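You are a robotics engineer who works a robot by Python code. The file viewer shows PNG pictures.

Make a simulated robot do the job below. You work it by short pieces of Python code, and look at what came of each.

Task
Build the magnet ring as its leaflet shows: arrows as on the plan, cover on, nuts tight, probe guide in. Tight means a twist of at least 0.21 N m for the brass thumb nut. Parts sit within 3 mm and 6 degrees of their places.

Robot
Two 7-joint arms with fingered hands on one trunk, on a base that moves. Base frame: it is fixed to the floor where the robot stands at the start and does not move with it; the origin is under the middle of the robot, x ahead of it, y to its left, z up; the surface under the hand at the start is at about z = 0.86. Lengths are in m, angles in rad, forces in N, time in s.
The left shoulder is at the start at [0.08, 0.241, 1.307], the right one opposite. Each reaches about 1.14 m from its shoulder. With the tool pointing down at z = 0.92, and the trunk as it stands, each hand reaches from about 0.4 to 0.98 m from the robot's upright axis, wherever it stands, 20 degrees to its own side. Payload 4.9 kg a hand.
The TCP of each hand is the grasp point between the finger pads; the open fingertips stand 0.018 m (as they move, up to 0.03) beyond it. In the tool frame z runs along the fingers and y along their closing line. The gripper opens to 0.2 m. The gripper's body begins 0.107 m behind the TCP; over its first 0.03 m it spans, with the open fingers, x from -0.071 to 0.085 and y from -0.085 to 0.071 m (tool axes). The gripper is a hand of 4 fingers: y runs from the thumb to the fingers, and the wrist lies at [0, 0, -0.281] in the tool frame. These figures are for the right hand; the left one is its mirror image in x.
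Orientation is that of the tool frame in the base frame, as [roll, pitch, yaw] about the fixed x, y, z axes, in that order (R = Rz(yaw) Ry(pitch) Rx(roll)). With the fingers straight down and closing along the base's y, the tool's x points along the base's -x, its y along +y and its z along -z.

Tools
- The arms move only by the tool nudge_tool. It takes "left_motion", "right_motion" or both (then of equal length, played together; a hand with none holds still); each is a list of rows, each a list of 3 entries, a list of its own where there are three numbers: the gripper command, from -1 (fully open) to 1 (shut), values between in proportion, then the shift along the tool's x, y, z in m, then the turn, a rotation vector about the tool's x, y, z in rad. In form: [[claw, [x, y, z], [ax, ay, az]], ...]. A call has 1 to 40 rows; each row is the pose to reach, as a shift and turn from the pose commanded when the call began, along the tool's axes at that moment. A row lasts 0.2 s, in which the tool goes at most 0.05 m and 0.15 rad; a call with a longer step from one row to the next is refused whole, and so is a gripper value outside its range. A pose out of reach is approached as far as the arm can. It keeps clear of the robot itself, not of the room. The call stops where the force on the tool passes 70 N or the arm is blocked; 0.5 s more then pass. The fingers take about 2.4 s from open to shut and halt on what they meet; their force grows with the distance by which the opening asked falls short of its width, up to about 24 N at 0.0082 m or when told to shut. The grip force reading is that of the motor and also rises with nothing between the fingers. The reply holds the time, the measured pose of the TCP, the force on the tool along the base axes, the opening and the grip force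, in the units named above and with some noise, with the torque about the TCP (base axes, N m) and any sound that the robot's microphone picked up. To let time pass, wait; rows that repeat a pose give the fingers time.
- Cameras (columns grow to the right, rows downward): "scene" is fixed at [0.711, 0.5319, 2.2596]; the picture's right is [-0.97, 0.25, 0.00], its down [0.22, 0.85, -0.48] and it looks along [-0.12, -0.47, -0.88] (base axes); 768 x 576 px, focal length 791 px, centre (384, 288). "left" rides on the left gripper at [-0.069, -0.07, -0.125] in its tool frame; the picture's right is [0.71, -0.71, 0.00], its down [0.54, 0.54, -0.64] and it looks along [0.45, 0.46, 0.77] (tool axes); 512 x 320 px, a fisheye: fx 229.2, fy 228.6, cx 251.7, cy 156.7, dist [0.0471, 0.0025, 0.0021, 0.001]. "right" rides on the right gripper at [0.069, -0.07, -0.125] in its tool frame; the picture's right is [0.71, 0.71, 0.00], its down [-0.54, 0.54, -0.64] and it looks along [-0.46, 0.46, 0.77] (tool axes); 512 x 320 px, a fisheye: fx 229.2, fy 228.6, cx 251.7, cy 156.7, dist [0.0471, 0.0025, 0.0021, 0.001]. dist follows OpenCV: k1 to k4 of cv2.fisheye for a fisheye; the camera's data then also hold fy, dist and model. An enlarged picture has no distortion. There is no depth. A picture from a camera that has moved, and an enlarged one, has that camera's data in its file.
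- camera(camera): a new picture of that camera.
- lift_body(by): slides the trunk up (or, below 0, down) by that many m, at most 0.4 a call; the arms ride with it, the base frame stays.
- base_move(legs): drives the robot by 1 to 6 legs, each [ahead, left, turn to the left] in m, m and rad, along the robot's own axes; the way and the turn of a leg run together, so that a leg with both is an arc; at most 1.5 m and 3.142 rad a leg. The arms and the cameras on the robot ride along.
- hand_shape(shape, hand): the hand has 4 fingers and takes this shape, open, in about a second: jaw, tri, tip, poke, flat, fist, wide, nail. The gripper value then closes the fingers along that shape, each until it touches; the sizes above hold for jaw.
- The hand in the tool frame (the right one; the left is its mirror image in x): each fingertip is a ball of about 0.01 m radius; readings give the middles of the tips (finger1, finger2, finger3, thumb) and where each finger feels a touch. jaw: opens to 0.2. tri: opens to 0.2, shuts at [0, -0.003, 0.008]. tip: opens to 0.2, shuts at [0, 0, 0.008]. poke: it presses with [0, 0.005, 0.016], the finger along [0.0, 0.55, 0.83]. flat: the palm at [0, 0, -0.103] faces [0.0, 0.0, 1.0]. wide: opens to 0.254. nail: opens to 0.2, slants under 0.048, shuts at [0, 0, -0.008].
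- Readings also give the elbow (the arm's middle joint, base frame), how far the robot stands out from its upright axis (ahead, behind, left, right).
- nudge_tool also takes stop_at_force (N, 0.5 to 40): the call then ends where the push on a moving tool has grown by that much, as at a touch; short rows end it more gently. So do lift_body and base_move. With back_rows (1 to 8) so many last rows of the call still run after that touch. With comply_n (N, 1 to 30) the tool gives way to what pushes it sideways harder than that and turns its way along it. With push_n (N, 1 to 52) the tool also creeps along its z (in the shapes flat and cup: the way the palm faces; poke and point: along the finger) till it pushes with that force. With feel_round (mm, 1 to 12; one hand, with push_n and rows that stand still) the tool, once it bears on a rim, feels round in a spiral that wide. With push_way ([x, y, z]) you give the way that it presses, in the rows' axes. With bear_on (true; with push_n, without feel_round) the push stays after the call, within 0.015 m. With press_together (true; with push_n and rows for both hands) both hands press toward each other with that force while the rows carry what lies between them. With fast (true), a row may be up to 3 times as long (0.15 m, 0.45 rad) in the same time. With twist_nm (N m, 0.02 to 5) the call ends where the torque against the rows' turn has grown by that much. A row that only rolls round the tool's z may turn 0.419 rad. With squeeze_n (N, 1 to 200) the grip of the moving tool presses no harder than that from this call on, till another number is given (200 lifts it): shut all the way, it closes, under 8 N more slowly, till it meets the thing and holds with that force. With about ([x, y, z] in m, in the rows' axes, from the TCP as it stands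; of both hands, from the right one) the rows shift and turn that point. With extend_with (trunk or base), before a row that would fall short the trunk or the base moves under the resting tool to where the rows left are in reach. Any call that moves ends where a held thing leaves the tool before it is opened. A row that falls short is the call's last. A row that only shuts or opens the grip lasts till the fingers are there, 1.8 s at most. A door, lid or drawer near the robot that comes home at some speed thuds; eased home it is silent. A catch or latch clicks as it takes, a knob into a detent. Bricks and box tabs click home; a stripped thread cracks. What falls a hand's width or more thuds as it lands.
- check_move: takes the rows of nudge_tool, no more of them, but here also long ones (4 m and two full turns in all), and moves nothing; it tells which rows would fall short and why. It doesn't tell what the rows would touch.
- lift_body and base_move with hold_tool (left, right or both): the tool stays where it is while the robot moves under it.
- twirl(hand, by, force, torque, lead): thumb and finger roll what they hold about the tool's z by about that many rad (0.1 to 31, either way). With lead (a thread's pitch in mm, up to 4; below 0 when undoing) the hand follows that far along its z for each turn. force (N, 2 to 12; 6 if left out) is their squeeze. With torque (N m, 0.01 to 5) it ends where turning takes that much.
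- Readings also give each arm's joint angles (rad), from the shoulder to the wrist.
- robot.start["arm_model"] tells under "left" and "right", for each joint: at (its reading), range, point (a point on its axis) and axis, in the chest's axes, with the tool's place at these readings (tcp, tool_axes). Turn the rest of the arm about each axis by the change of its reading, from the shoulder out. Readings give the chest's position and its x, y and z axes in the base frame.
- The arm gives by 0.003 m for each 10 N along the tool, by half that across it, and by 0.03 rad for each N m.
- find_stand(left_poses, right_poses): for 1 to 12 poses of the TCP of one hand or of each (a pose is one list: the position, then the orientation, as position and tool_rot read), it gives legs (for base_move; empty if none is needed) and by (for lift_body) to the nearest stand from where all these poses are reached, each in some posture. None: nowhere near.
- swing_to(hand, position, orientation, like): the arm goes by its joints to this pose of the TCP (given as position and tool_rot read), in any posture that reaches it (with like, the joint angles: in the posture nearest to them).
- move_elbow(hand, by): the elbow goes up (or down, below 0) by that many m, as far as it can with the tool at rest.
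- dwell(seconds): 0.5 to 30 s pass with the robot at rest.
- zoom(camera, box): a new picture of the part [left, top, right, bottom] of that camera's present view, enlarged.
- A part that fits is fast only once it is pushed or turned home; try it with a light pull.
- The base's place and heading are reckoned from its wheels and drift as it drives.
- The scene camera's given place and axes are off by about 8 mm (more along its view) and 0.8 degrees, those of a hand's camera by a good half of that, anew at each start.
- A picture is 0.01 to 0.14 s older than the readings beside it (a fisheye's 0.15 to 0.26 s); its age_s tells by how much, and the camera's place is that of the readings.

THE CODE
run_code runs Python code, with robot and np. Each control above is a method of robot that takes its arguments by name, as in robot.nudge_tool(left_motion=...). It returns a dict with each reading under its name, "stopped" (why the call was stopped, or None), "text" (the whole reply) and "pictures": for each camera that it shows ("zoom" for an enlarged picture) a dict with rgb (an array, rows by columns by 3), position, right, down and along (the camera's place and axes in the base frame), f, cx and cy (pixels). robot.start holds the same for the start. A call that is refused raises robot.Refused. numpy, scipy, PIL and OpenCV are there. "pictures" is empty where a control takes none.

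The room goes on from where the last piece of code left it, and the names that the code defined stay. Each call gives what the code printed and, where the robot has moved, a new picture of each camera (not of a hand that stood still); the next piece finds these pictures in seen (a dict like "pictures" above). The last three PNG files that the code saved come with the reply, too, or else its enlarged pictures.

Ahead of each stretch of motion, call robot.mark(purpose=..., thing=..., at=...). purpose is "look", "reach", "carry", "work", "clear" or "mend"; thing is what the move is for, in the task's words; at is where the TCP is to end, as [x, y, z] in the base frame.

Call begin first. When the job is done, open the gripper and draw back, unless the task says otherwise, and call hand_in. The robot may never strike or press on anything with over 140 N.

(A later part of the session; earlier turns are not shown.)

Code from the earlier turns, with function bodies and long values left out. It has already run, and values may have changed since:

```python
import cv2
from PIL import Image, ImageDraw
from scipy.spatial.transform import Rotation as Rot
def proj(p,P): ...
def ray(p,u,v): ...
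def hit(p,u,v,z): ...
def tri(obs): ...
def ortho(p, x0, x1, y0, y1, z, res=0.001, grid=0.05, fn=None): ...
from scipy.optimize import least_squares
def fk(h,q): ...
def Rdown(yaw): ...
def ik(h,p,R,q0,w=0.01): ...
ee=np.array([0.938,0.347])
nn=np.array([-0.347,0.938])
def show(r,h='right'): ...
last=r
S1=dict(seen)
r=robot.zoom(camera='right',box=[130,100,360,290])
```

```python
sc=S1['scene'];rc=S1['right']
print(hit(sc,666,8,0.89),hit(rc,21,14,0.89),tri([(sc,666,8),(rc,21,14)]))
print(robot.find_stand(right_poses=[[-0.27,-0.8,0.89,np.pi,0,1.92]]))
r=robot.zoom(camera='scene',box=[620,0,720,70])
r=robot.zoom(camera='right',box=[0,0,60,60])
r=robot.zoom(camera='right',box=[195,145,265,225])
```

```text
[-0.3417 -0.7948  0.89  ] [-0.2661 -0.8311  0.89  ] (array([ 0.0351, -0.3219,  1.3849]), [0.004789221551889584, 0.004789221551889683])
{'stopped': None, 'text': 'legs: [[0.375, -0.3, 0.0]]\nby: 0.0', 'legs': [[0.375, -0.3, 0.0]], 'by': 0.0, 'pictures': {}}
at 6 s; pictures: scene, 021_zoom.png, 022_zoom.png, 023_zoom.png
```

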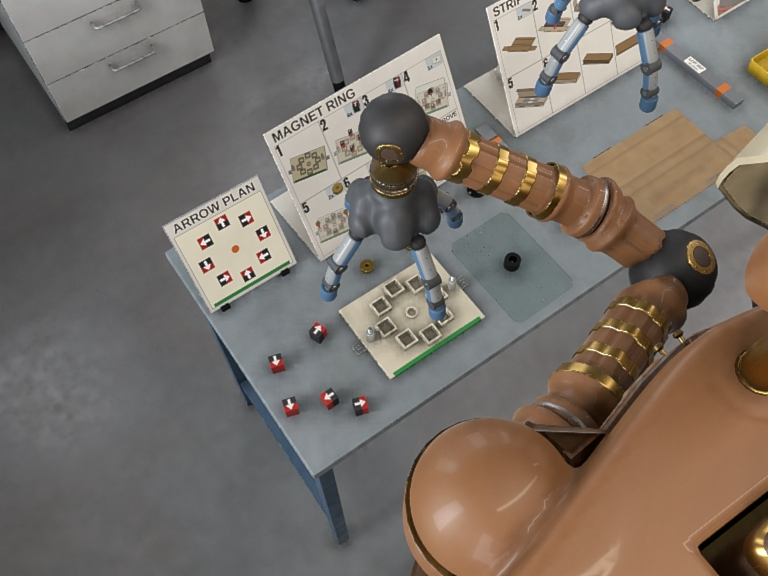

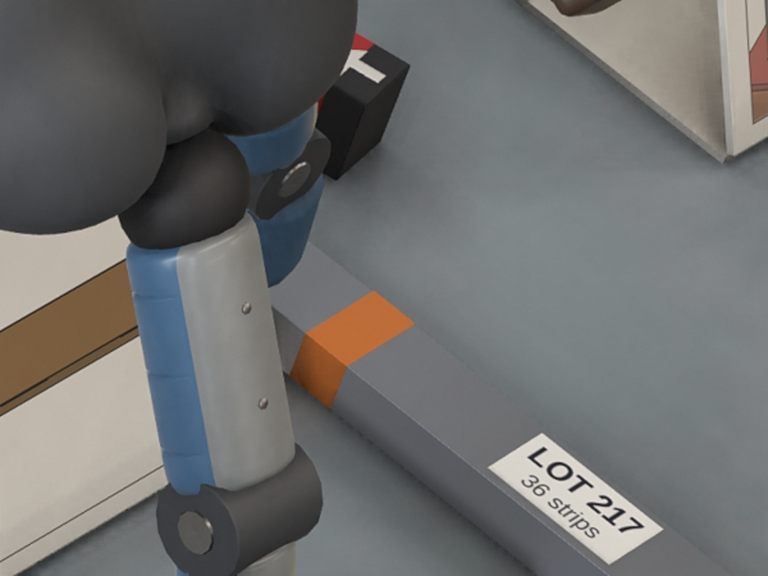

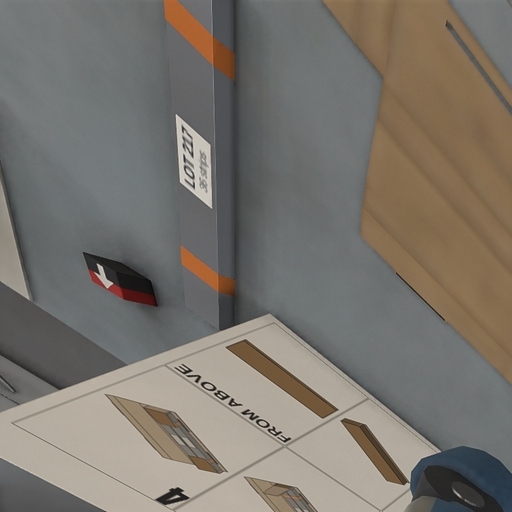

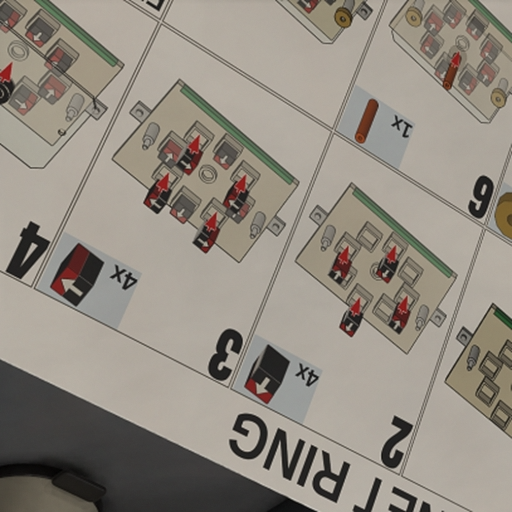

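```python
r=robot.zoom(camera='left',box=[140,0,310,130]);Z_l1=r['pictures']['zoom']
for yaw in (2.3,2.58):
  for q0 in ([0.6,0.9,1.4,1.7,-0.9,-1.7,-1.0],[0.6,0.9,1.4,1.7,-0.9,-1.7,2.0],[0.2,0.9,-1.4,1.7,0.9,-1.7,1.0],[0.6,0.5,0.8,1.7,-0.6,-1.9,-1.0]):
    q,err,el=ik('left',np.array([0.47,0.60,1.12-1.456]),Rdown(yaw),np.array(q0))
    print(yaw,q.round(2),round(err,4),(el+[0,0,1.456]).round(2))
```

```text
2.3 [-0.22  1.29  1.5   2.   -1.35 -1.75  2.12] 0.0 [0.5  0.19 1.34]
2.3 [-0.17  1.05  1.3   2.   -1.17 -2.    2.2 ] 0.0 [0.47 0.22 1.24]
2.3 [ 1.68  1.28 -1.49  2.    1.34 -1.76 -2.13] 0.0 [0.07 0.68 1.33]
2.3 [ 1.64  1.06 -1.31  2.    1.17 -2.   -2.21] 0.0 [0.09 0.64 1.24]
2.58 [-0.22  1.3   1.51  2.   -1.35 -1.74  2.39] 0.0 [0.51 0.19 1.34]
2.58 [-0.17  1.05  1.3   2.   -1.17 -2.    2.48] 0.0 [0.47 0.22 1.24]
2.58 [ 1.68  1.26 -1.48  2.    1.32 -1.78 -1.85] 0.0 [0.07 0.67 1.32]
2.58 [ 1.64  1.06 -1.31  2.    1.17 -2.   -1.93] 0.0 [0.09 0.64 1.24]
at 6 s; pictures: 025_zoom.png
```

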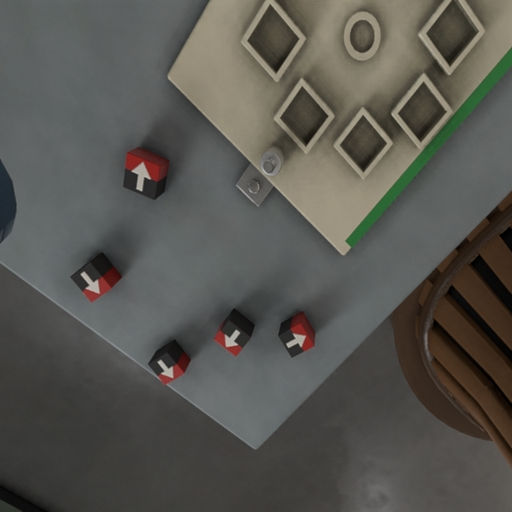

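```python
bx,by,bh=last['robot x, y, heading']
def rob2w(x,y,z): return np.array([bx+x*np.cos(bh)-y*np.sin(bh),by+x*np.sin(bh)+y*np.cos(bh),z])
p=rob2w(0.47,0.60,1.15);R=Rdown(2.58+bh)
q,err,el=ik('left',np.array([0.47,0.60,1.15-1.456]),Rdown(2.58),np.array([1.66,1.25,-1.45,2.0,1.3,-1.85,-1.85]))
print(q,p)
robot.mark(purpose='clear',thing='left arm off the base plate',at=p.tolist())
try:
    r=robot.swing_to(hand='left',position=p.tolist(),orientation=Rot.from_matrix(R).as_euler('xyz').tolist(),like=q.tolist())
    print(r['text']);last=r
except robot.Refused as e: print('refused',e)
```

```text
[ 1.6651  1.2585 -1.4008  2.0106  1.3489 -1.8551 -1.8453] [1.0564 0.1525 1.15  ]
refused it found no way there; nothing moved
at 6 s; pictures: scene
```

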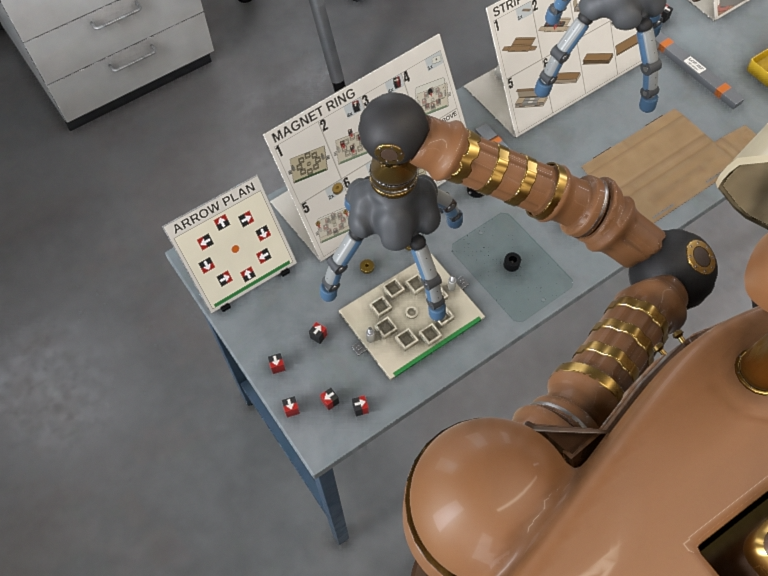

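```python
ql=np.array(last['left_joint angles'])
def dev(h,qa,qb):
    pa=fk(h,qa)[0];pb=fk(h,qb)[0];d=pb-pa;m=0;zs=[]
    for s in np.linspace(0,1,21):
        p=fk(h,qa+(qb-qa)*s)[0];t=np.clip((p-pa)@d/(d@d),0,1);m=max(m,np.linalg.norm(p-pa-t*d));zs.append(p[2])
    return round(m,3),round(min(zs)-min(pa[2],pb[2]),3)
for pos in [(0.47,0.6,1.15),(0.45,0.75,1.15),(0.55,0.75,1.1),(0.4,0.85,1.1),(0.3,0.8,1.0),(0.6,0.7,1.2),(0.5,0.8,1.25)]:
    for q0 in ([1.3,1.1,-1.2,1.6,1.1,-1.9,-1.85],[0.3,1.1,1.0,1.4,-1.0,-1.9,2.5]):
        q,err,el=ik('left',np.array(pos)-[0,0,1.456],Rdown(2.5),np.array(q0))
        print(pos,q.round(2),round(err,4),(el+[0,0,1.456]).round(2),dev('left',ql,q))
```

```text
(0.47, 0.6, 1.15) [ 1.63  1.12 -1.29  2.01  1.25 -2.   -1.97] 0.0 [0.09 0.65 1.27] (np.float64(0.54), np.float64(0.0))
(0.47, 0.6, 1.15) [-0.16  1.12  1.28  2.01 -1.25 -2.    2.36] 0.0 [0.48 0.22 1.27] (np.float64(0.085), np.float64(0.0))
(0.45, 0.75, 1.15) [ 1.68  1.16 -1.2   1.7   1.17 -1.96 -2.34] 0.0 [0.07 0.66 1.29] (np.float64(0.544), np.float64(0.0))
(0.45, 0.75, 1.15) [ 0.21  1.12  1.16  1.7  -1.14 -2.    2.35] 0.0 [0.47 0.37 1.28] (np.float64(0.139), np.float64(0.0))
(0.55, 0.75, 1.1) [ 1.47  1.17 -1.23  1.46  1.11 -1.83 -2.36] 0.0 [0.16 0.65 1.29] (np.float64(0.547), np.float64(-0.0))
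(0.55, 0.75, 1.1) [ 0.21  1.07  1.09  1.46 -0.98 -1.93  2.64] 0.0 [0.46 0.36 1.26] (np.float64(0.148), np.float64(0.0))
(0.4, 0.85, 1.1) [ 1.75  1.17 -1.25  1.48  1.12 -1.83 -2.6 ] 0.0 [0.04 0.66 1.29] (np.float64(0.575), np.float64(0.0))
(0.4, 0.85, 1.1) [ 0.46  1.06  1.08  1.48 -0.97 -1.94  2.37] 0.0 [0.42 0.46 1.25] (np.float64(0.192), np.float64(0.0))
(0.3, 0.8, 1.0) [ 1.86  0.71 -1.01  1.67  0.65 -2.   -2.89] 0.0191 [0.02 0.55 1.13] (np.float64(0.5), np.float64(0.0))
(0.3, 0.8, 1.0) [ 0.39  0.83  1.23  1.72 -0.84 -1.92  2.23] 0.0 [0.38 0.41 1.17] (np.float64(0.197), np.float64(0.0))
(0.6, 0.7, 1.2) [ 1.34  1.27 -1.13  1.47  1.2  -1.95 -2.22] 0.0 [0.21 0.66 1.34] (np.float64(0.521), np.float64(0.0))
(0.6, 0.7, 1.2) [ 0.11  1.23  1.07  1.47 -1.14 -2.    2.67] 0.0 [0.5  0.33 1.33] (np.float64(0.122), np.float64(0.0))
(0.5, 0.8, 1.25) [ 1.52  1.34 -1.1   1.43  1.25 -2.   -2.42] 0.0 [0.14 0.68 1.37] (np.float64(0.531), np.float64(0.0))
(0.5, 0.8, 1.25) [ 0.32  1.34  1.09  1.43 -1.25 -2.    2.45] 0.0 [0.48 0.42 1.37] (np.float64(0.151), np.float64(0.0))
at 6 s; pictures: none, as the robot has not moved
```

```python
def en(P): P=np.asarray(P);return np.round([P[:2]@ee,P[:2]@nn,P[2]],3)
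za=robot.zoom(camera='right',box=[0,0,200,170])['pictures']['zoom']
for nm,(u,v) in dict(l2_br=(191,222),l2_bl=(403,392),l3_bl=(22,212),Hbase=(100,208),bar_end=(150,228)).items(): print(nm,en(hit(za,u,v,0.865)))
print('H top',en(hit(za,72,193,0.895)))
print('l2 top right',en(hit(za,-12,294,1.14)))
for nm,(u,v) in dict(l2_bl=(515,137),l3_bl=(716,19),l3_back=(688,-3),Hbase=(664,22),edge1=(316,475),edge2=(650,262)).items(): print('scene',nm,en(hit(sc,u,v,0.865)))
print('l2 tl',en(hit(sc,486,8,1.14)))
print('l1',en([0.6921,-0.4372,1.14]),en([0.639,-0.3009,0.8886]))
print('robot',en([bx,by,0]))
ortho(S1['right'],-0.6,0.4,-1.1,-0.1,0.865,res=0.0012,grid=0.1,fn='o1.png');
```

```text
l2_br [-0.444 -0.544  0.865]
l2_bl [-0.024 -0.535  0.865]
l3_bl [-0.654 -0.736  0.865]
Hbase [-0.557 -0.634  0.865]
bar_end [-0.495 -0.605  0.865]
H top [-0.561 -0.624  0.895]
l2 top right [-0.401 -0.643  1.14 ]
scene l2_bl [-0.05  -0.536  0.865]
scene l3_bl [-0.697 -0.544  0.865]
scene l3_back [-0.697 -0.64   0.865]
scene Hbase [-0.584 -0.61   0.865]
scene edge1 [ 0.729 -0.139  0.865]
scene edge2 [-0.07  -0.124  0.865]
l2 tl [-0.034 -0.672  1.14 ]
l1 [ 0.497 -0.65   1.14 ] [ 0.495 -0.504  0.889]
robot [0.446 0.25  0.   ]
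at 6 s; pictures: o1.png
```

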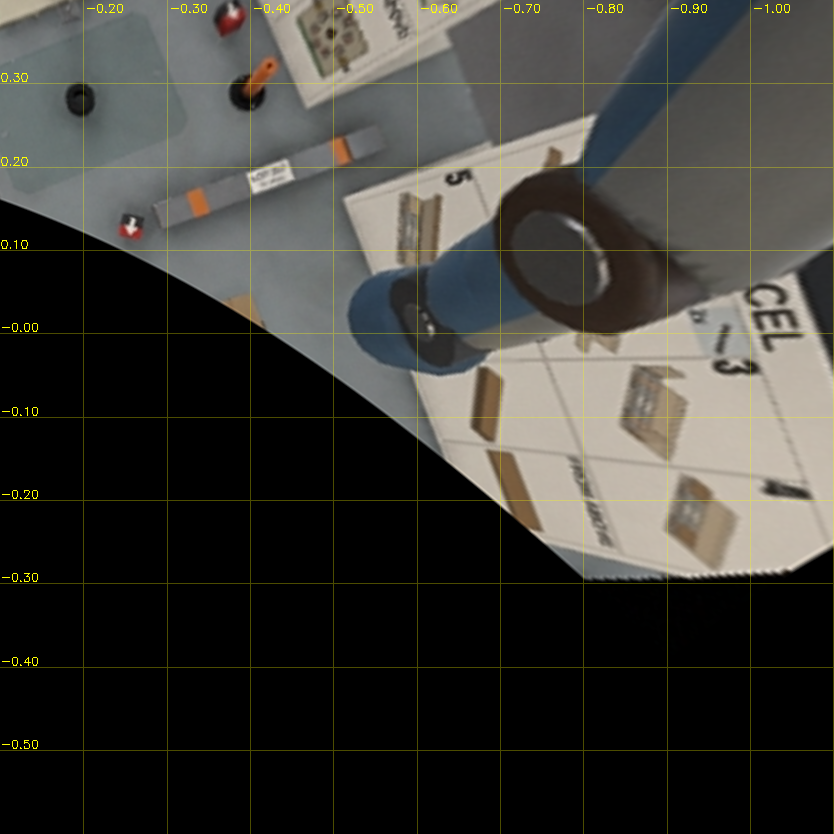

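```python
# keep sharp pictures from this stand for later measuring
K1={}
K1['r_plate']=robot.zoom(camera='right',box=[285,65,375,155])['pictures']['zoom']
K1['r_cover']=robot.zoom(camera='right',box=[235,0,345,105])['pictures']['zoom']
K1['r_FG']=robot.zoom(camera='right',box=[205,60,315,160])['pictures']['zoom']
robot.mark(purpose='reach',thing='far magnet cube',at=[-0.42,-0.57,1.36])
r=robot.base_move(legs=[[0.07,-0.66,0.0]])
print(r['stopped']);print(r['text']);last=r
```

```text
None
t: 11.5
left_position: [-0.0099, -0.3353, 1.273]
left_tool_rot: [3.14, -0.002, 1.928]
left_force: [-0.2, -0.5, -0.2]
left_moment: [-0.02, 0.02, 0.01]
left_width: 0.1998
left_grip_force: 0.1
left_shape: jaw
left_fingertips: [[-0.1099, 0.0003, 0.0077], [0.0001, 0.1102, 0.0076], [0.11, 0.0007, 0.0077], [0.0001, -0.1101, 0.0085]]
left_joint angles: [-1.354, 1.356, 1.175, 2.234, -1.641, -2.012, 0.719]
left_elbow: [-0.3386, -0.1575, 1.3761]
right_position: [-0.3952, -0.5596, 1.3589]
right_tool_rot: [3.142, 0.0, 1.929]
right_force: [-0.8, -0.1, 0.4]
right_moment: [0.01, -0.02, 0.02]
right_width: 0.1997
right_grip_force: 0.1
right_shape: jaw
right_fingertips: [[0.1085, -0.0001, 0.0092], [-0.0002, 0.1083, 0.0086], [-0.1082, -0.0004, 0.0083], [0.0, -0.1101, 0.0088]]
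right_joint angles: [1.136, 1.538, -1.098, 2.005, 1.749, -2.012, -0.67]
right_elbow: [-0.7318, -0.4007, 1.4584]
trunk travel left (down, up): [-0.474, 0.366]
robot x, y, heading: [-0.2465, 0.1049, -1.213]
stands out: [0.689, 0.3, 0.329, 0.724]
chest position: [-0.2482, 0.0959, 1.4555]
chest axes: [[0.3507, -0.9365, -0.0035], [0.9365, 0.3507, 0.0034], [-0.0019, -0.0045, 1.0]]
at 12 s; pictures: scene, right, left, 029_zoom.png, 030_zoom.png, 031_zoom.png
```

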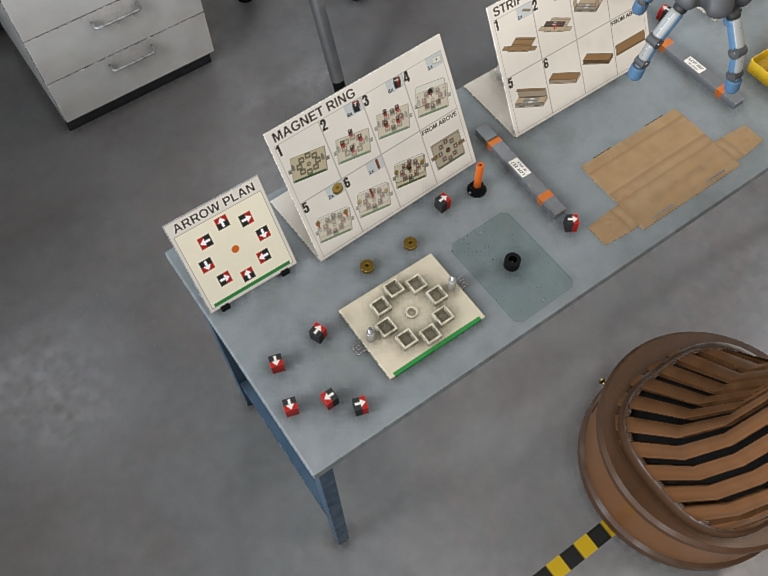

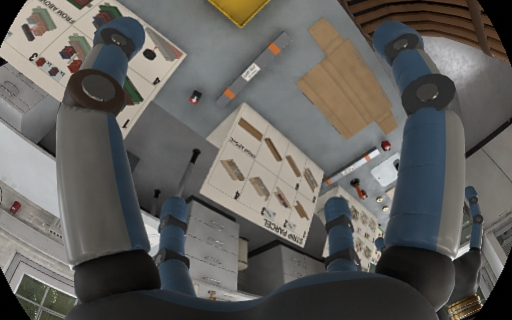

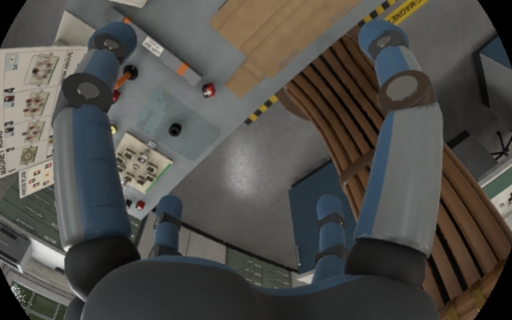

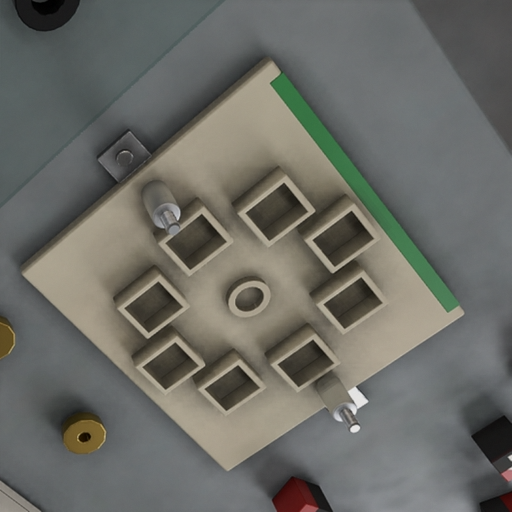

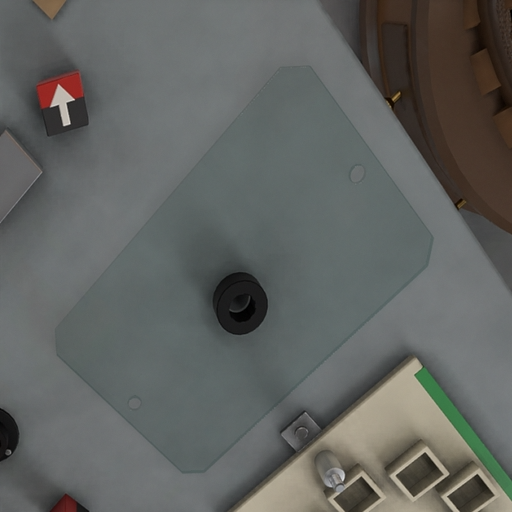

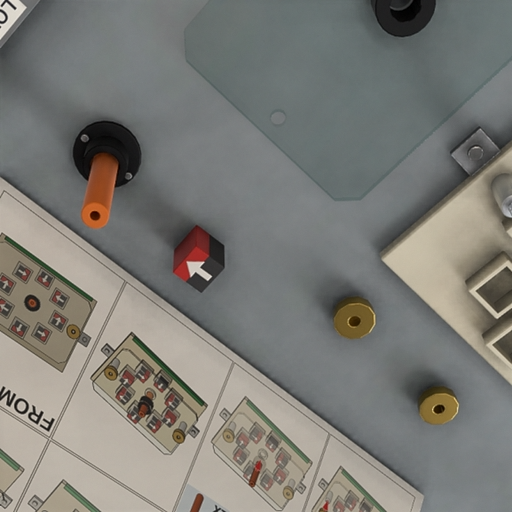

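```python
S2=dict(seen)
def Z(cam,box): return robot.zoom(camera=cam,box=[float(b) for b in box])['pictures']['zoom']
K2={}
K2['s_cover']=Z('scene',[435,205,595,325])
K2['s_nuts']=Z('scene',[355,155,505,280])
K2['s_G']=Z('scene',[510,175,638,271])
K2['s_plate']=Z('scene',[330,250,500,380])
K2['s_cubes']=Z('scene',[255,315,390,425])
K2['r_H']=Z('right',[172,73,220,121])
print({k:v for k,v in K2['r_H'].items() if k!='rgb'},{k:v for k,v in K2['s_plate'].items() if k!='rgb'})
```

```text
{'position': array([-0.4848, -0.5178,  1.4834]), 'right': array([0.4147, 0.9099, 0.0037]), 'down': array([ 0.6967, -0.3201,  0.642 ]), 'along': array([ 0.5854, -0.2636, -0.7667]), 'f': 1910.0, 'cx': 747.9, 'cy': 784.2, 'age_s': 0.204} {'position': array([0.711 , 0.5319, 2.2596]), 'right': array([-0.9692,  0.2462,  0.    ]), 'down': array([ 0.2155,  0.848 , -0.4842]), 'along': array([-0.1192, -0.4693, -0.875 ]), 'f': 3506.0, 'cx': 246.6, 'cy': 168.4, 'age_s': 0.043}
at 12 s; pictures: 037_zoom.png, 038_zoom.png, 039_zoom.png
```

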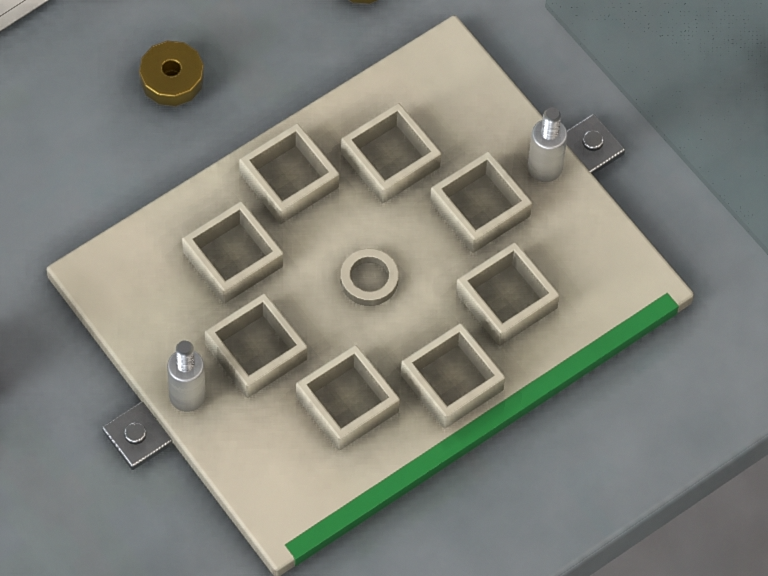

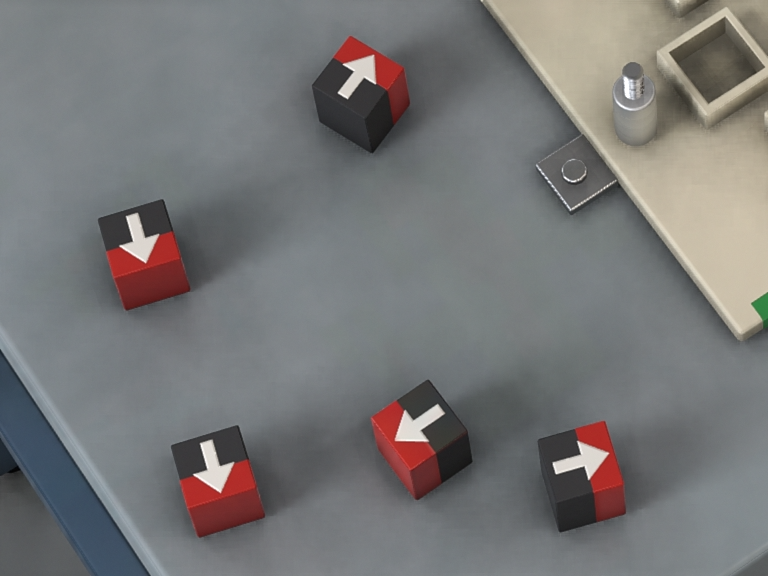

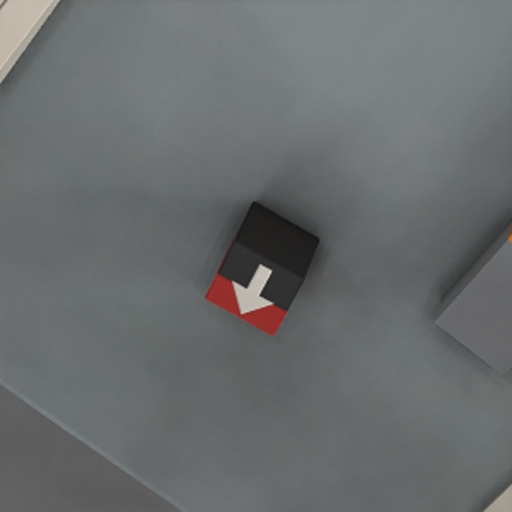

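```python
def cube_pts(x,y,yaw,w,h,z0):
    # arrow along yaw. top: 0 front-left,1 front-right,2 back-right,3 back-left ; 4..7 bottom
    a=np.array([np.cos(yaw),np.sin(yaw),0])*w/2;b=np.array([-np.sin(yaw),np.cos(yaw),0])*w/2;c=np.array([x,y,z0])
    bot=np.array([c+a+b,c+a-b,c-a-b,c-a+b]);return np.r_[bot+[0,0,h],bot]
def fit_cube(p,obs,z0,x0,free=(0,1,2,3,4)):
    x0=np.array(x0,float);free=list(free)
    def f(v):
        x=x0.copy();x[free]=v;P=cube_pts(*x,z0);return np.concatenate([proj(p,P[i])[0]-uv for i,uv in obs.items()])
    s=least_squares(f,x0[free],x_scale=0.01);x=x0.copy();x[free]=s.x;return x,np.sqrt(np.mean(s.fun**2))
p=K2['s_cubes']
CO={'B':{3:(163,199),2:(98,217),5:(126,309),4:(189,291),1:(115,277),0:(180,259)},
'A':{3:(237,425),2:(171,443),5:(199,537),4:(264,517),1:(189,506),0:(255,487)},
'D':{0:(605,421),3:(538,438),2:(549,502),6:(560,532),5:(625,513),1:(617,484)},
'C':{1:(371,416),2:(429,379),3:(467,432),0:(408,469),4:(417,499),7:(471,462)},
'E':{0:(351,36),1:(404,68),2:(366,119),3:(313,85),6:(372,153),5:(409,102),7:(320,121)}}
y0={'A':1.57,'B':1.57,'C':0.35,'D':3.14,'E':-2.3}
for k,o in CO.items():
    c=hit(p,*np.mean(list(o.values()),0),0.88)
    print(k,fit_cube(p,o,0.86,[c[0],c[1],y0[k],0.02,0.03]))
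p=K2['r_H'];o={1:(205,297),0:(274,335),3:(305,279),2:(235,240),6:(254,202),7:(319,238)}
for z0 in (0.855,0.86,0.865,0.87): print('H',z0,fit_cube(p,o,z0,[-0.3,-0.8,-0.9,0.02,0.03]))
p=K2['s_plate']
for nm,uv in dict(FL=(47,271),FR=(454,16),NR=(693,293),NL=(277,571)).items(): print(nm,hit(p,*uv,0.868))
pk={'N':[(239,165),(295,124),(338,172),(281,212)],'NE':[(341,144),(398,103),(440,151),(383,192)],'E':[(431,193),(488,153),(531,201),(473,242)],'SE':[(457,284),(515,244),(558,292),(499,335)],
'S':[(401,367),(460,325),(503,374),(444,418)],'SW':[(296,390),(354,347),(399,397),(339,441)],'W':[(205,337),(263,295),(307,345),(247,388)],'NW':[(182,244),(240,202),(283,251),(224,293)]}
C=[]
for k,v in pk.items():
    P=np.array([hit(p,*uv,0.88) for uv in v]);C.append(P.mean(0));d=np.roll(P,-1,0)-P
    print(k,P.mean(0),np.linalg.norm(d,axis=1),np.degrees(np.arctan2(d[:,1],d[:,0])).round(1))
C=np.array(C);c=C.mean(0);print(c,np.linalg.norm(C-c,axis=1),np.degrees(np.arctan2((C-c)[:,1],(C-c)[:,0])))
```

```text
B (array([ 0.7603, -0.1018,  1.6322,  0.0241,  0.0301]), np.float64(0.6264388140249162))
A (array([ 0.7509, -0.0097,  1.634 ,  0.0239,  0.0316]), np.float64(0.6083390886376555))
D (array([0.6268, 0.0198, 3.1505, 0.0242, 0.0304]), np.float64(2.268864279043141))
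C (array([ 0.6779, -0.0075,  0.3691,  0.0241,  0.0302]), np.float64(0.8167289639839093))
E (array([ 0.6706, -0.1455, -2.394 ,  0.0241,  0.0298]), np.float64(0.5758267681392765))
H 0.855 (array([-0.2947, -0.7834, -1.0104,  0.0246,  0.031 ]), np.float64(0.6654796208811832))
H 0.86 (array([-0.2962, -0.7813, -1.0104,  0.0244,  0.0308]), np.float64(0.6654796208811748))
H 0.865 (array([-0.2977, -0.7792, -1.0104,  0.0242,  0.0305]), np.float64(0.665479620881187))
H 0.87 (array([-0.2992, -0.7771, -1.0104,  0.024 ,  0.0303]), np.float64(0.6654796208812012))
FL [ 0.6207 -0.1857  0.868 ]
FR [ 0.4081 -0.2692  0.868 ]
NR [ 0.3446 -0.1042  0.868 ]
NL [ 0.5572 -0.0211  0.868 ]
N [ 0.5049 -0.2036  0.88  ] [0.0331 0.0314 0.0328 0.0305] [-154.3  113.4   24.2  -66.2]
NE [ 0.4574 -0.2026  0.88  ] [0.0338 0.031  0.0335 0.0308] [-155.   112.1   24.6  -67.4]
E [ 0.4251 -0.168   0.88  ] [0.0333 0.0307 0.0337 0.0307] [-156.2  112.6   23.7  -68.2]
SE [ 0.4265 -0.121   0.88  ] [0.0331 0.03   0.0341 0.0307] [-157.1  112.8   24.   -69.1]
S [ 0.4611 -0.0883  0.88  ] [0.0333 0.0299 0.0337 0.0304] [-156.4  112.9   24.5  -67.8]
SW [ 0.5083 -0.089   0.88  ] [0.0329 0.0308 0.0336 0.0304] [-155.1  114.2   24.2  -67.1]
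W [ 0.5406 -0.1233  0.88  ] [0.0328 0.0311 0.0335 0.0308] [-155.2  113.8   24.1  -67.6]
NW [ 0.5391 -0.1708  0.88  ] [0.0334 0.0313 0.0335 0.0308] [-154.8  113.4   24.4  -66.7]
[ 0.4829 -0.1458  0.88  ] [0.0618 0.0622 0.0619 0.0616 0.0615 0.0623 0.0619 0.0615] [ -69.1605 -114.1251 -158.9969  156.2135  110.7041   65.8784   21.2838
  -23.9353]
at 12 s; pictures: none, as the robot has not moved
```

```python
K2['r_gap']=Z('right',[100,30,280,210])
```

```text
at 12 s; pictures: 040_zoom.png
```

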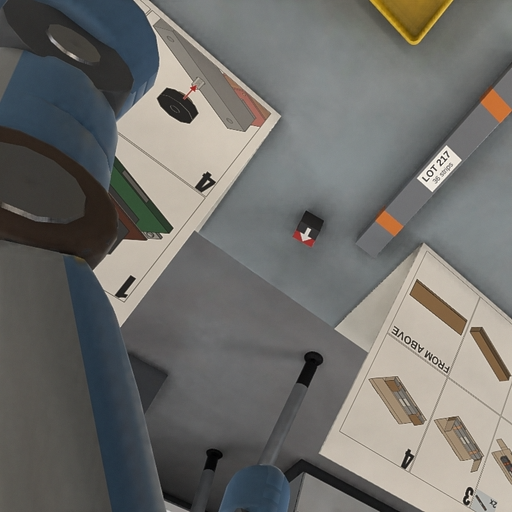

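```python
p=K2['r_gap']
for nm,uv,z in [('l3bl',(282,116),0.862),('l3mid',(197,231),1.0),('l3top',(120,327),1.14),('l2br',(424,242),0.862),('l2tr',(319,450),1.14),('bar',(356,245),0.88),('bar2',(373,257),0.88)]: print(nm,en(hit(p,*uv,z)))
print(en([-0.297,-0.780,0.89]))
def Rof(r,h='right'): return Rot.from_euler('xyz',r[h+'_tool_rot']).as_matrix()
def claw(w): return float(np.clip(1-w/0.1,-1,1))
CMD={h:dict(p=np.array(last[h+'_position']),R=Rof(last,h),g=-1.0) for h in ('left','right')}
def yaw_of(R): return np.arctan2(-R[1,0],-R[0,0])
def wrap(a): return (a+np.pi)%(2*np.pi)-np.pi
def mkrows(h,poses):
    c=CMD[h];rows=[]
    for p,R,g in poses:
        rows.append([float(g),(c['R'].T@(np.asarray(p)-c['p'])).tolist(),Rot.from_matrix(c['R'].T@R).as_rotvec().tolist()])
    return rows
def path(h,wps,n=None,vmax=0.045,wmax=0.13,blend=0.03):
    """wps: list of (pos,yaw or None,claw or None). rounded corners, smooth speed. returns poses"""
    c=CMD[h];P=[c['p']];Y=[yaw_of(c['R'])];G=[c['g']]
    for p,y,g in wps:
        P.append(np.array(p,float));Y.append(Y[-1] if y is None else Y[-1]+wrap(y-Y[-1]));G.append(G[-1] if g is None else g)
    X=np.c_[np.array(P),Y,G]
    L=np.maximum(np.maximum(np.linalg.norm(np.diff(X[:,:3],axis=0),axis=1),np.abs(np.diff(X[:,3]))*vmax/wmax),1e-4)
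    s=np.r_[0,np.cumsum(L)];N=600;u=np.linspace(0,s[-1],N)
    D=np.stack([np.interp(u,s,X[:,k]) for k in range(5)],1)
    k=int(blend/s[-1]*N)
    if k>=1 and len(wps)>1:
        k=min(k,N//3);E=np.r_[2*D[0]-D[k:0:-1],D,2*D[-1]-D[-2:-k-2:-1]]
        D=np.stack([np.convolve(E[:,j],np.ones(2*k+1)/(2*k+1),'valid') for j in range(5)],1)
    nmin=int(np.ceil(s[-1]/vmax/0.75))
    n=max(n or 0,nmin,2)
    t=np.linspace(0,1,1001);v=np.minimum(1,np.minimum(t,1-t)/0.25);f=np.cumsum(v);f=(f-f[0])/(f[-1]-f[0])
    fs=np.interp(np.arange(1,n+1)/n,t,f)*(N-1)
    out=np.stack([np.interp(fs,np.arange(N),D[:,j]) for j in range(5)],1);out[-1]=X[-1]
    return [(o[:3],Rdown(o[3]),float(np.clip(o[4],-1,1))) for o in out]
def run(right=None,left=None,**kw):
    global last
    a={}
    if right: a['right_motion']=mkrows('right',right)
    if left: a['left_motion']=mkrows('left',left)
    r=robot.nudge_tool(**a,**kw);last=r
    for h,ps in (('right',right),('left',left)):
        if ps:
            CMD[h]=dict(p=np.array(ps[-1][0]),R=ps[-1][1],g=ps[-1][2])
            if r['stopped'] or 'push_n' in kw or 'comply_n' in kw: CMD[h]['p']=np.array(r[h+'_position'])
    return r
def chk(right=None,left=None):
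    a={}
    if right: a['right_motion']=mkrows('right',right)
    if left: a['left_motion']=mkrows('left',left)
    return robot.check_move(**a)['text']
bx,by,bh=last['robot x, y, heading']
Hc=np.array([-0.297,-0.780]);Hy=-1.0104
pl=path('left',[(rob2w(0.52,0.5,1.22),bh+1.3,None),(rob2w(0.30,0.88,1.13),bh+2.5,None)],blend=0.15)
pr=path('right',[([Hc[0]-0.005,Hc[1]+0.02,1.2],Hy,claw(0.06)),([*Hc,1.12],None,None),([*Hc,0.97],None,None)],n=len(pl),blend=0.05)
print(len(pl),len(pr));print(chk(right=pr,left=pl))
print(chk(right=[(np.r_[Hc,0.885],Rdown(Hy),0.4)]))
```

```text
l3bl [-0.646 -0.549  0.862]
l3mid [-0.643 -0.646  1.   ]
l3top [-0.643 -0.67   1.14 ]
l2br [-0.431 -0.547  0.862]
l2tr [-0.441 -0.677  1.14 ]
bar [-0.494 -0.604  0.88 ]
bar2 [-0.468 -0.601  0.88 ]
[-0.549 -0.629  0.89 ]
27 27
every row is in reach
left fingertips at the last pose, as now bent (base frame): [[0.713, 0.24, 1.122], [0.577, 0.165, 1.122], [0.652, 0.029, 1.122], [0.788, 0.103, 1.122]]
right fingertips at the last pose, as now bent (base frame): [[-0.353, -0.686, 0.963], [-0.203, -0.72, 0.963], [-0.237, -0.87, 0.963], [-0.388, -0.836, 0.963]]
right hand would fall short: row 1 (row 1: the arm would meet the other arm; short by 0.096 m and 0.035 rad; no clear posture reaches the last pose from here; it does with the base 0.1 m ahead and 0.0 to the left; it does with the tool turned by [-0.227, -0.14, 0.0] rad about the base axes; with extend_with the robot looks for a place from which the rows are in reach)
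right fingertips at the last pose, as now bent (base frame): [[-0.353, -0.685, 0.878], [-0.203, -0.72, 0.878], [-0.237, -0.87, 0.878], [-0.388, -0.836, 0.878]]
at 12 s; pictures: scene
```

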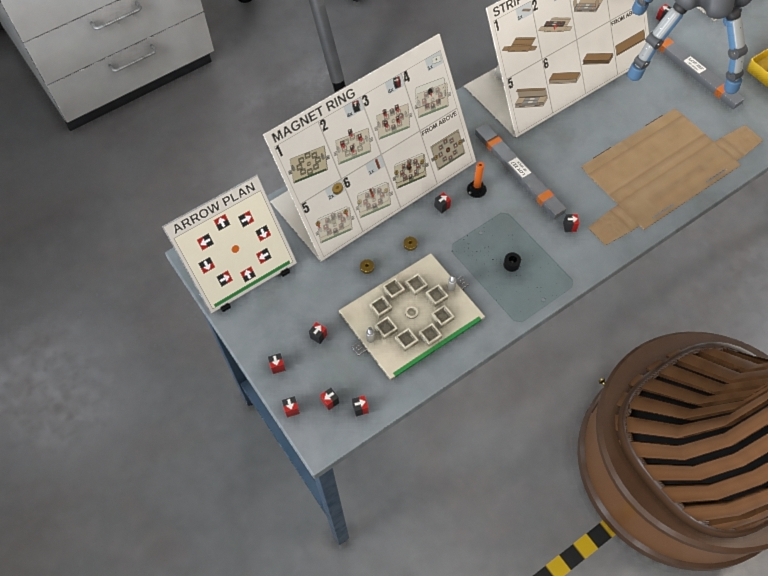

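```python
Hyaw=Hy-np.pi/2
pr=path('right',[([Hc[0]-0.005,Hc[1]+0.02,1.22],Hyaw,claw(0.056)),([*Hc,1.13],None,None),([*Hc,0.975],None,None)],n=len(pl)+3,blend=0.05)
pl=path('left',[(rob2w(0.52,0.5,1.22),bh+1.3,None),(rob2w(0.30,0.88,1.13),bh+2.5,None)],blend=0.15)
pl=pl+[pl[-1]]*(len(pr)-len(pl))
t=chk(right=pr,left=pl);print(t)
if t.startswith('every'):
    robot.mark(purpose='reach',thing='far magnet cube',at=[*Hc,0.885])
    r=run(right=pr,left=pl);print(r['text'])
```

```text
every row is in reach
left fingertips at the last pose, as now bent (base frame): [[0.713, 0.24, 1.122], [0.577, 0.165, 1.122], [0.652, 0.029, 1.122], [0.788, 0.103, 1.122]]
right fingertips at the last pose, as now bent (base frame): [[-0.203, -0.72, 0.968], [-0.237, -0.87, 0.968], [-0.388, -0.836, 0.968], [-0.354, -0.685, 0.968]]
t: 18.7
left_position: [0.682, 0.1348, 1.1297]
left_tool_rot: [-3.138, -0.006, -1.856]
left_force: [-0.2, -0.2, 0.2]
left_moment: [-0.02, -0.04, 0.01]
left_width: 0.1998
left_grip_force: 0.0
left_shape: jaw
left_fingertips: [[-0.1099, 0.0003, 0.0077], [0.0001, 0.1102, 0.0076], [0.11, 0.0007, 0.0077], [0.0001, -0.1101, 0.0085]]
left_joint angles: [0.517, 1.515, 1.607, 1.546, -1.506, -1.538, 2.004]
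left_elbow: [0.3752, -0.1413, 1.4298]
right_position: [-0.2959, -0.7769, 0.9759]
right_tool_rot: [-3.138, -0.001, 0.561]
right_force: [0.9, 0.0, 0.5]
right_moment: [-0.03, -0.01, -0.01]
right_width: 0.0556
right_grip_force: 0.1
right_shape: jaw
right_fingertips: [[0.0369, -0.0001, 0.0081], [0.0001, 0.0372, 0.0073], [-0.0372, 0.0003, 0.008], [0.0, -0.0382, 0.0076]]
right_joint angles: [0.738, 1.398, -1.791, 1.197, 1.485, -1.304, 0.288]
right_elbow: [-0.568, -0.4817, 1.3707]
left joints allow a turn about the tool's z of: [5.061, -0.873]
right joints allow a turn about the tool's z of: [2.793, -3.142]
trunk travel left (down, up): [-0.474, 0.366]
robot x, y, heading: [-0.2466, 0.1049, -1.213]
stands out: [0.895, 0.3, 1.008, 0.582]
chest position: [-0.2424, 0.0966, 1.4568]
chest axes: [[0.3508, -0.9364, -0.0046], [0.9365, 0.3508, -0.001], [0.0025, -0.004, 1.0]]
at 19 s; pictures: scene, right, left
```

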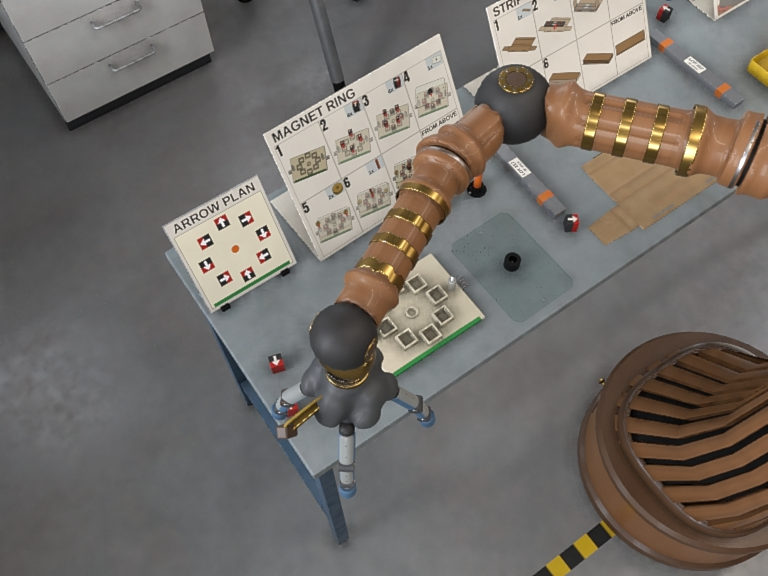

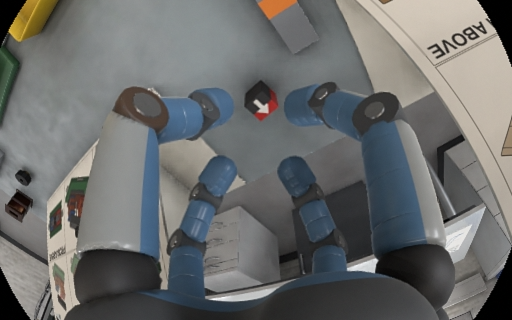

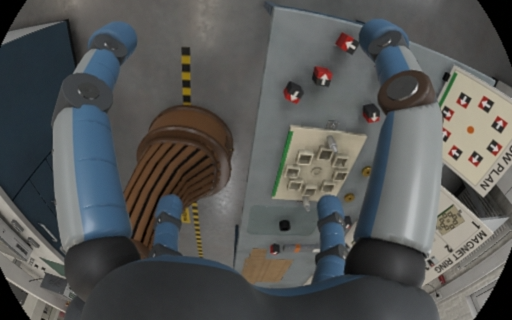

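```python
K3={}
K3['r_H']=Z('right',[232,72,290,130])
K3['r_f']=Z('right',[165,55,355,215])
K3['l_plate']=Z('left',[265,115,375,225])
K3['rd']=last
K3['s_H']=Z('scene',[640,0,700,45])
```

```text
at 19 s; pictures: 048_zoom.png, 049_zoom.png, 050_zoom.png
```

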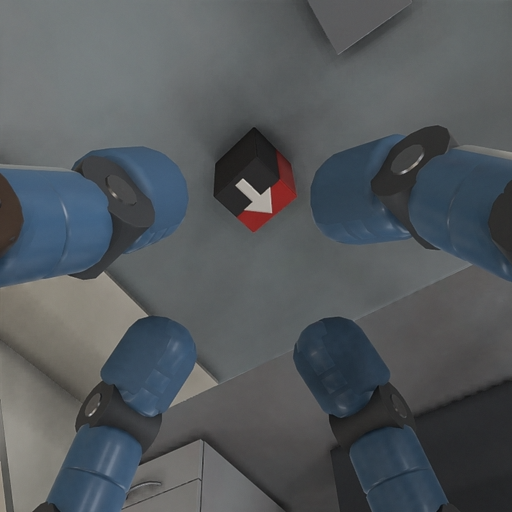

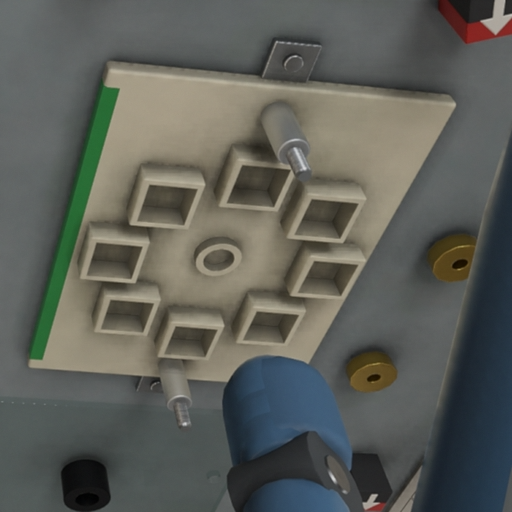

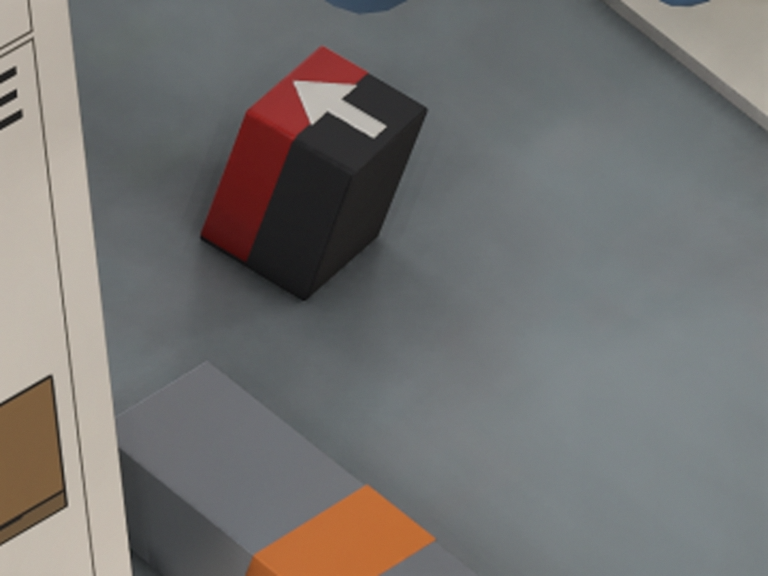

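```python
Image.fromarray(K3['r_H']['rgb']).save('a.png')
print({k:v for k,v in K3['r_H'].items() if k!='rgb'})
```

```text
{'position': array([-0.2745, -0.6811,  1.101 ]), 'right': array([ 0.9747, -0.2236, -0.0016]), 'down': array([-0.1705, -0.7478,  0.6417]), 'along': array([-0.1447, -0.6252, -0.7669]), 'f': 1887.4, 'cx': 174.9, 'cy': 733.4, 'age_s': 0.184}
at 19 s; pictures: a.png
```

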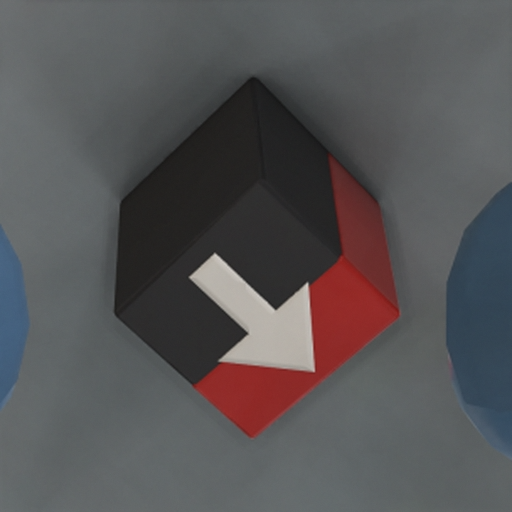

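```python
from scipy.ndimage import map_coordinates, gaussian_filter
def edge_obs(p,segs,rng=6,step=6,thr=4,sig=1.0,trim=0.12):
    """segs Nx2x3 -> list of (seg idx,t,observed uv,normal)"""
    im=gaussian_filter(p['rgb'].astype(float),(sig,sig,0));H,W=im.shape[:2];out=[]
    ds=np.arange(-rng-1,rng+1.01,0.25)
    for i,(A,B) in enumerate(segs):
        a,b=proj(p,[A,B]);L=np.linalg.norm(b-a)
        if L<4: continue
        d=(b-a)/L;nrm=np.array([-d[1],d[0]])
        for t in np.linspace(trim,1-trim,max(2,int(L/step))):
            c=proj(p,A+(B-A)*t)[0]
            if not(rng+2<c[0]<W-rng-2 and rng+2<c[1]<H-rng-2): continue
            q=c+ds[:,None]*nrm-0.5
            pr=np.stack([map_coordinates(im[:,:,k],[q[:,1],q[:,0]],order=1) for k in range(3)],1)
            g=np.linalg.norm(pr[8:]-pr[:-8],axis=1)/2;dd=ds[4:-4]
            j=np.argmax(g*np.exp(-(dd/(1.5*rng))**2))
            if g[j]<thr or j==0 or j==len(g)-1: continue
            lo=max(0,j-5);hi=min(len(g),j+6);w=np.maximum(g[lo:hi]-0.6*g[j],0)
            out.append((i,t,c+nrm*(w@dd[lo:hi]/w.sum()),nrm))
    return out
def edge_res(p,segs,ob):
    if not ob: return np.zeros(0)
    segs=np.asarray(segs);I=[o[0] for o in ob];T=np.array([o[1] for o in ob])[:,None]
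    uv=proj(p,segs[I,0]*(1-T)+segs[I,1]*T)
    return np.sum((uv-np.array([o[2] for o in ob]))*np.array([o[3] for o in ob]),1)
def edge_fit(ps,model,x0,free=None,rngs=(12,6,3,3),mask=None,**kw):
    """model(x,p)->segs"""
    if isinstance(ps,dict): ps=[ps]
    x=np.array(x0,float);free=list(range(len(x))) if free is None else list(free)
    for rng in rngs:
        obs=[edge_obs(p,model(x,p),rng,**kw) for p in ps]
        if mask: obs=[[o for o in ob if mask(p,o[2])] for p,ob in zip(ps,obs)]
        def f(v):
            y=x.copy();y[free]=v;return np.concatenate([edge_res(p,model(y,p,x) if model.__code__.co_argcount>2 else model(y,p),ob) for p,ob in zip(ps,obs)])
        s=least_squares(f,x[free],loss='cauchy',f_scale=max(0.7,rng/5),x_scale=0.001,diff_step=None);x=x.copy();x[free]=s.x
    return x,float(np.median(np.abs(s.fun))),len(s.fun)
def cube_model(x,p,xr=None):
    xr=x if xr is None else xr
    P=cube_pts(*x[:6]);Q=cube_pts(*xr[:6]);c=Q.mean(0);segs=[]
    vis=[(p['position']-(Q[i]+Q[(i+1)%4])/2)[:2]@((Q[i]+Q[(i+1)%4])/2-c)[:2]>0 for i in range(4)]
    for i in range(4):
        j=(i+1)%4
        if not vis[i]: segs.append((P[i],P[j]))
        else: segs.append((P[i+4],P[j+4]))
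        if vis[i]!=vis[j]: segs.append((P[j],P[j+4]))
    segs.append(((P[0]+P[3])/2,(P[0]+P[3])/2*0.7+(P[1]+P[2])/2*0.3));segs.append(((P[1]+P[2])/2,(P[0]+P[3])/2*0.3+(P[1]+P[2])/2*0.7))
    return np.array(segs)
def draw(p,segs=(),pts=(),fn=None,sc=1.5,col=(0,255,0)):
    im=cv2.resize(p['rgb'],None,fx=sc,fy=sc,interpolation=cv2.INTER_CUBIC)
    for A,B in segs:
        a,b=(proj(p,[A,B])*sc-0.5)*16;cv2.line(im,tuple(int(v) for v in a),tuple(int(v) for v in b),col,1,cv2.LINE_AA,4)
    for P,r in pts:
        c=proj(p,P)[0]*sc-0.5;rr=r*p['f']/((P-p['position'])@p['along'])*sc
        cv2.circle(im,(int(c[0]*16),int(c[1]*16)),int(rr*16),(255,255,0),1,cv2.LINE_AA,4);cv2.circle(im,(int(c[0]),int(c[1])),1,(255,255,0),-1)
    if fn: Image.fromarray(im).save(fn)
    return im
p=K3['r_H'];o={0:(251,437),1:(400,315),2:(261,180),3:(114,314),6:(254,76),5:(378,200),7:(121,202)}
o={1:o[0],0:o[1],3:o[2],2:o[3],7:o[6],4:o[5],6:o[7]}
for oo in (o,{0:(251,437),1:(400,315),2:(261,180),3:(114,314),6:(254,76),5:(378,200),7:(121,202)}):
    x,e=fit_cube(p,oo,0.86,[*Hc,Hy,0.024,0.03]);print(x,e)
    if e<3: xb=x
x,e,n=edge_fit(p,cube_model,[*xb[:3],0.024,0.03,0.86],free=[0,1,2,4,5]);print(x,e,n)
draw(p,cube_model(x,p),fn='a.png')
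r=K3['rd'];T=np.array(r['right_position'])+np.array(r['right_fingertips'])@Rof(r).T
draw(K3['r_f'],pts=[(t,0.01) for t in T],fn='b.png',sc=2);
```

```text
[-0.2893 -0.7887 -1.0133  0.0244  0.0323] 1.0327268715029339
[-0.2882 -0.7817 -2.4447 -0.0059  0.0453] 88.60407205531746
[-0.2889 -0.7858 -1.0187  0.024   0.0313  0.8668] 0.15588325644179893 159
at 19 s; pictures: a.png, b.png
```

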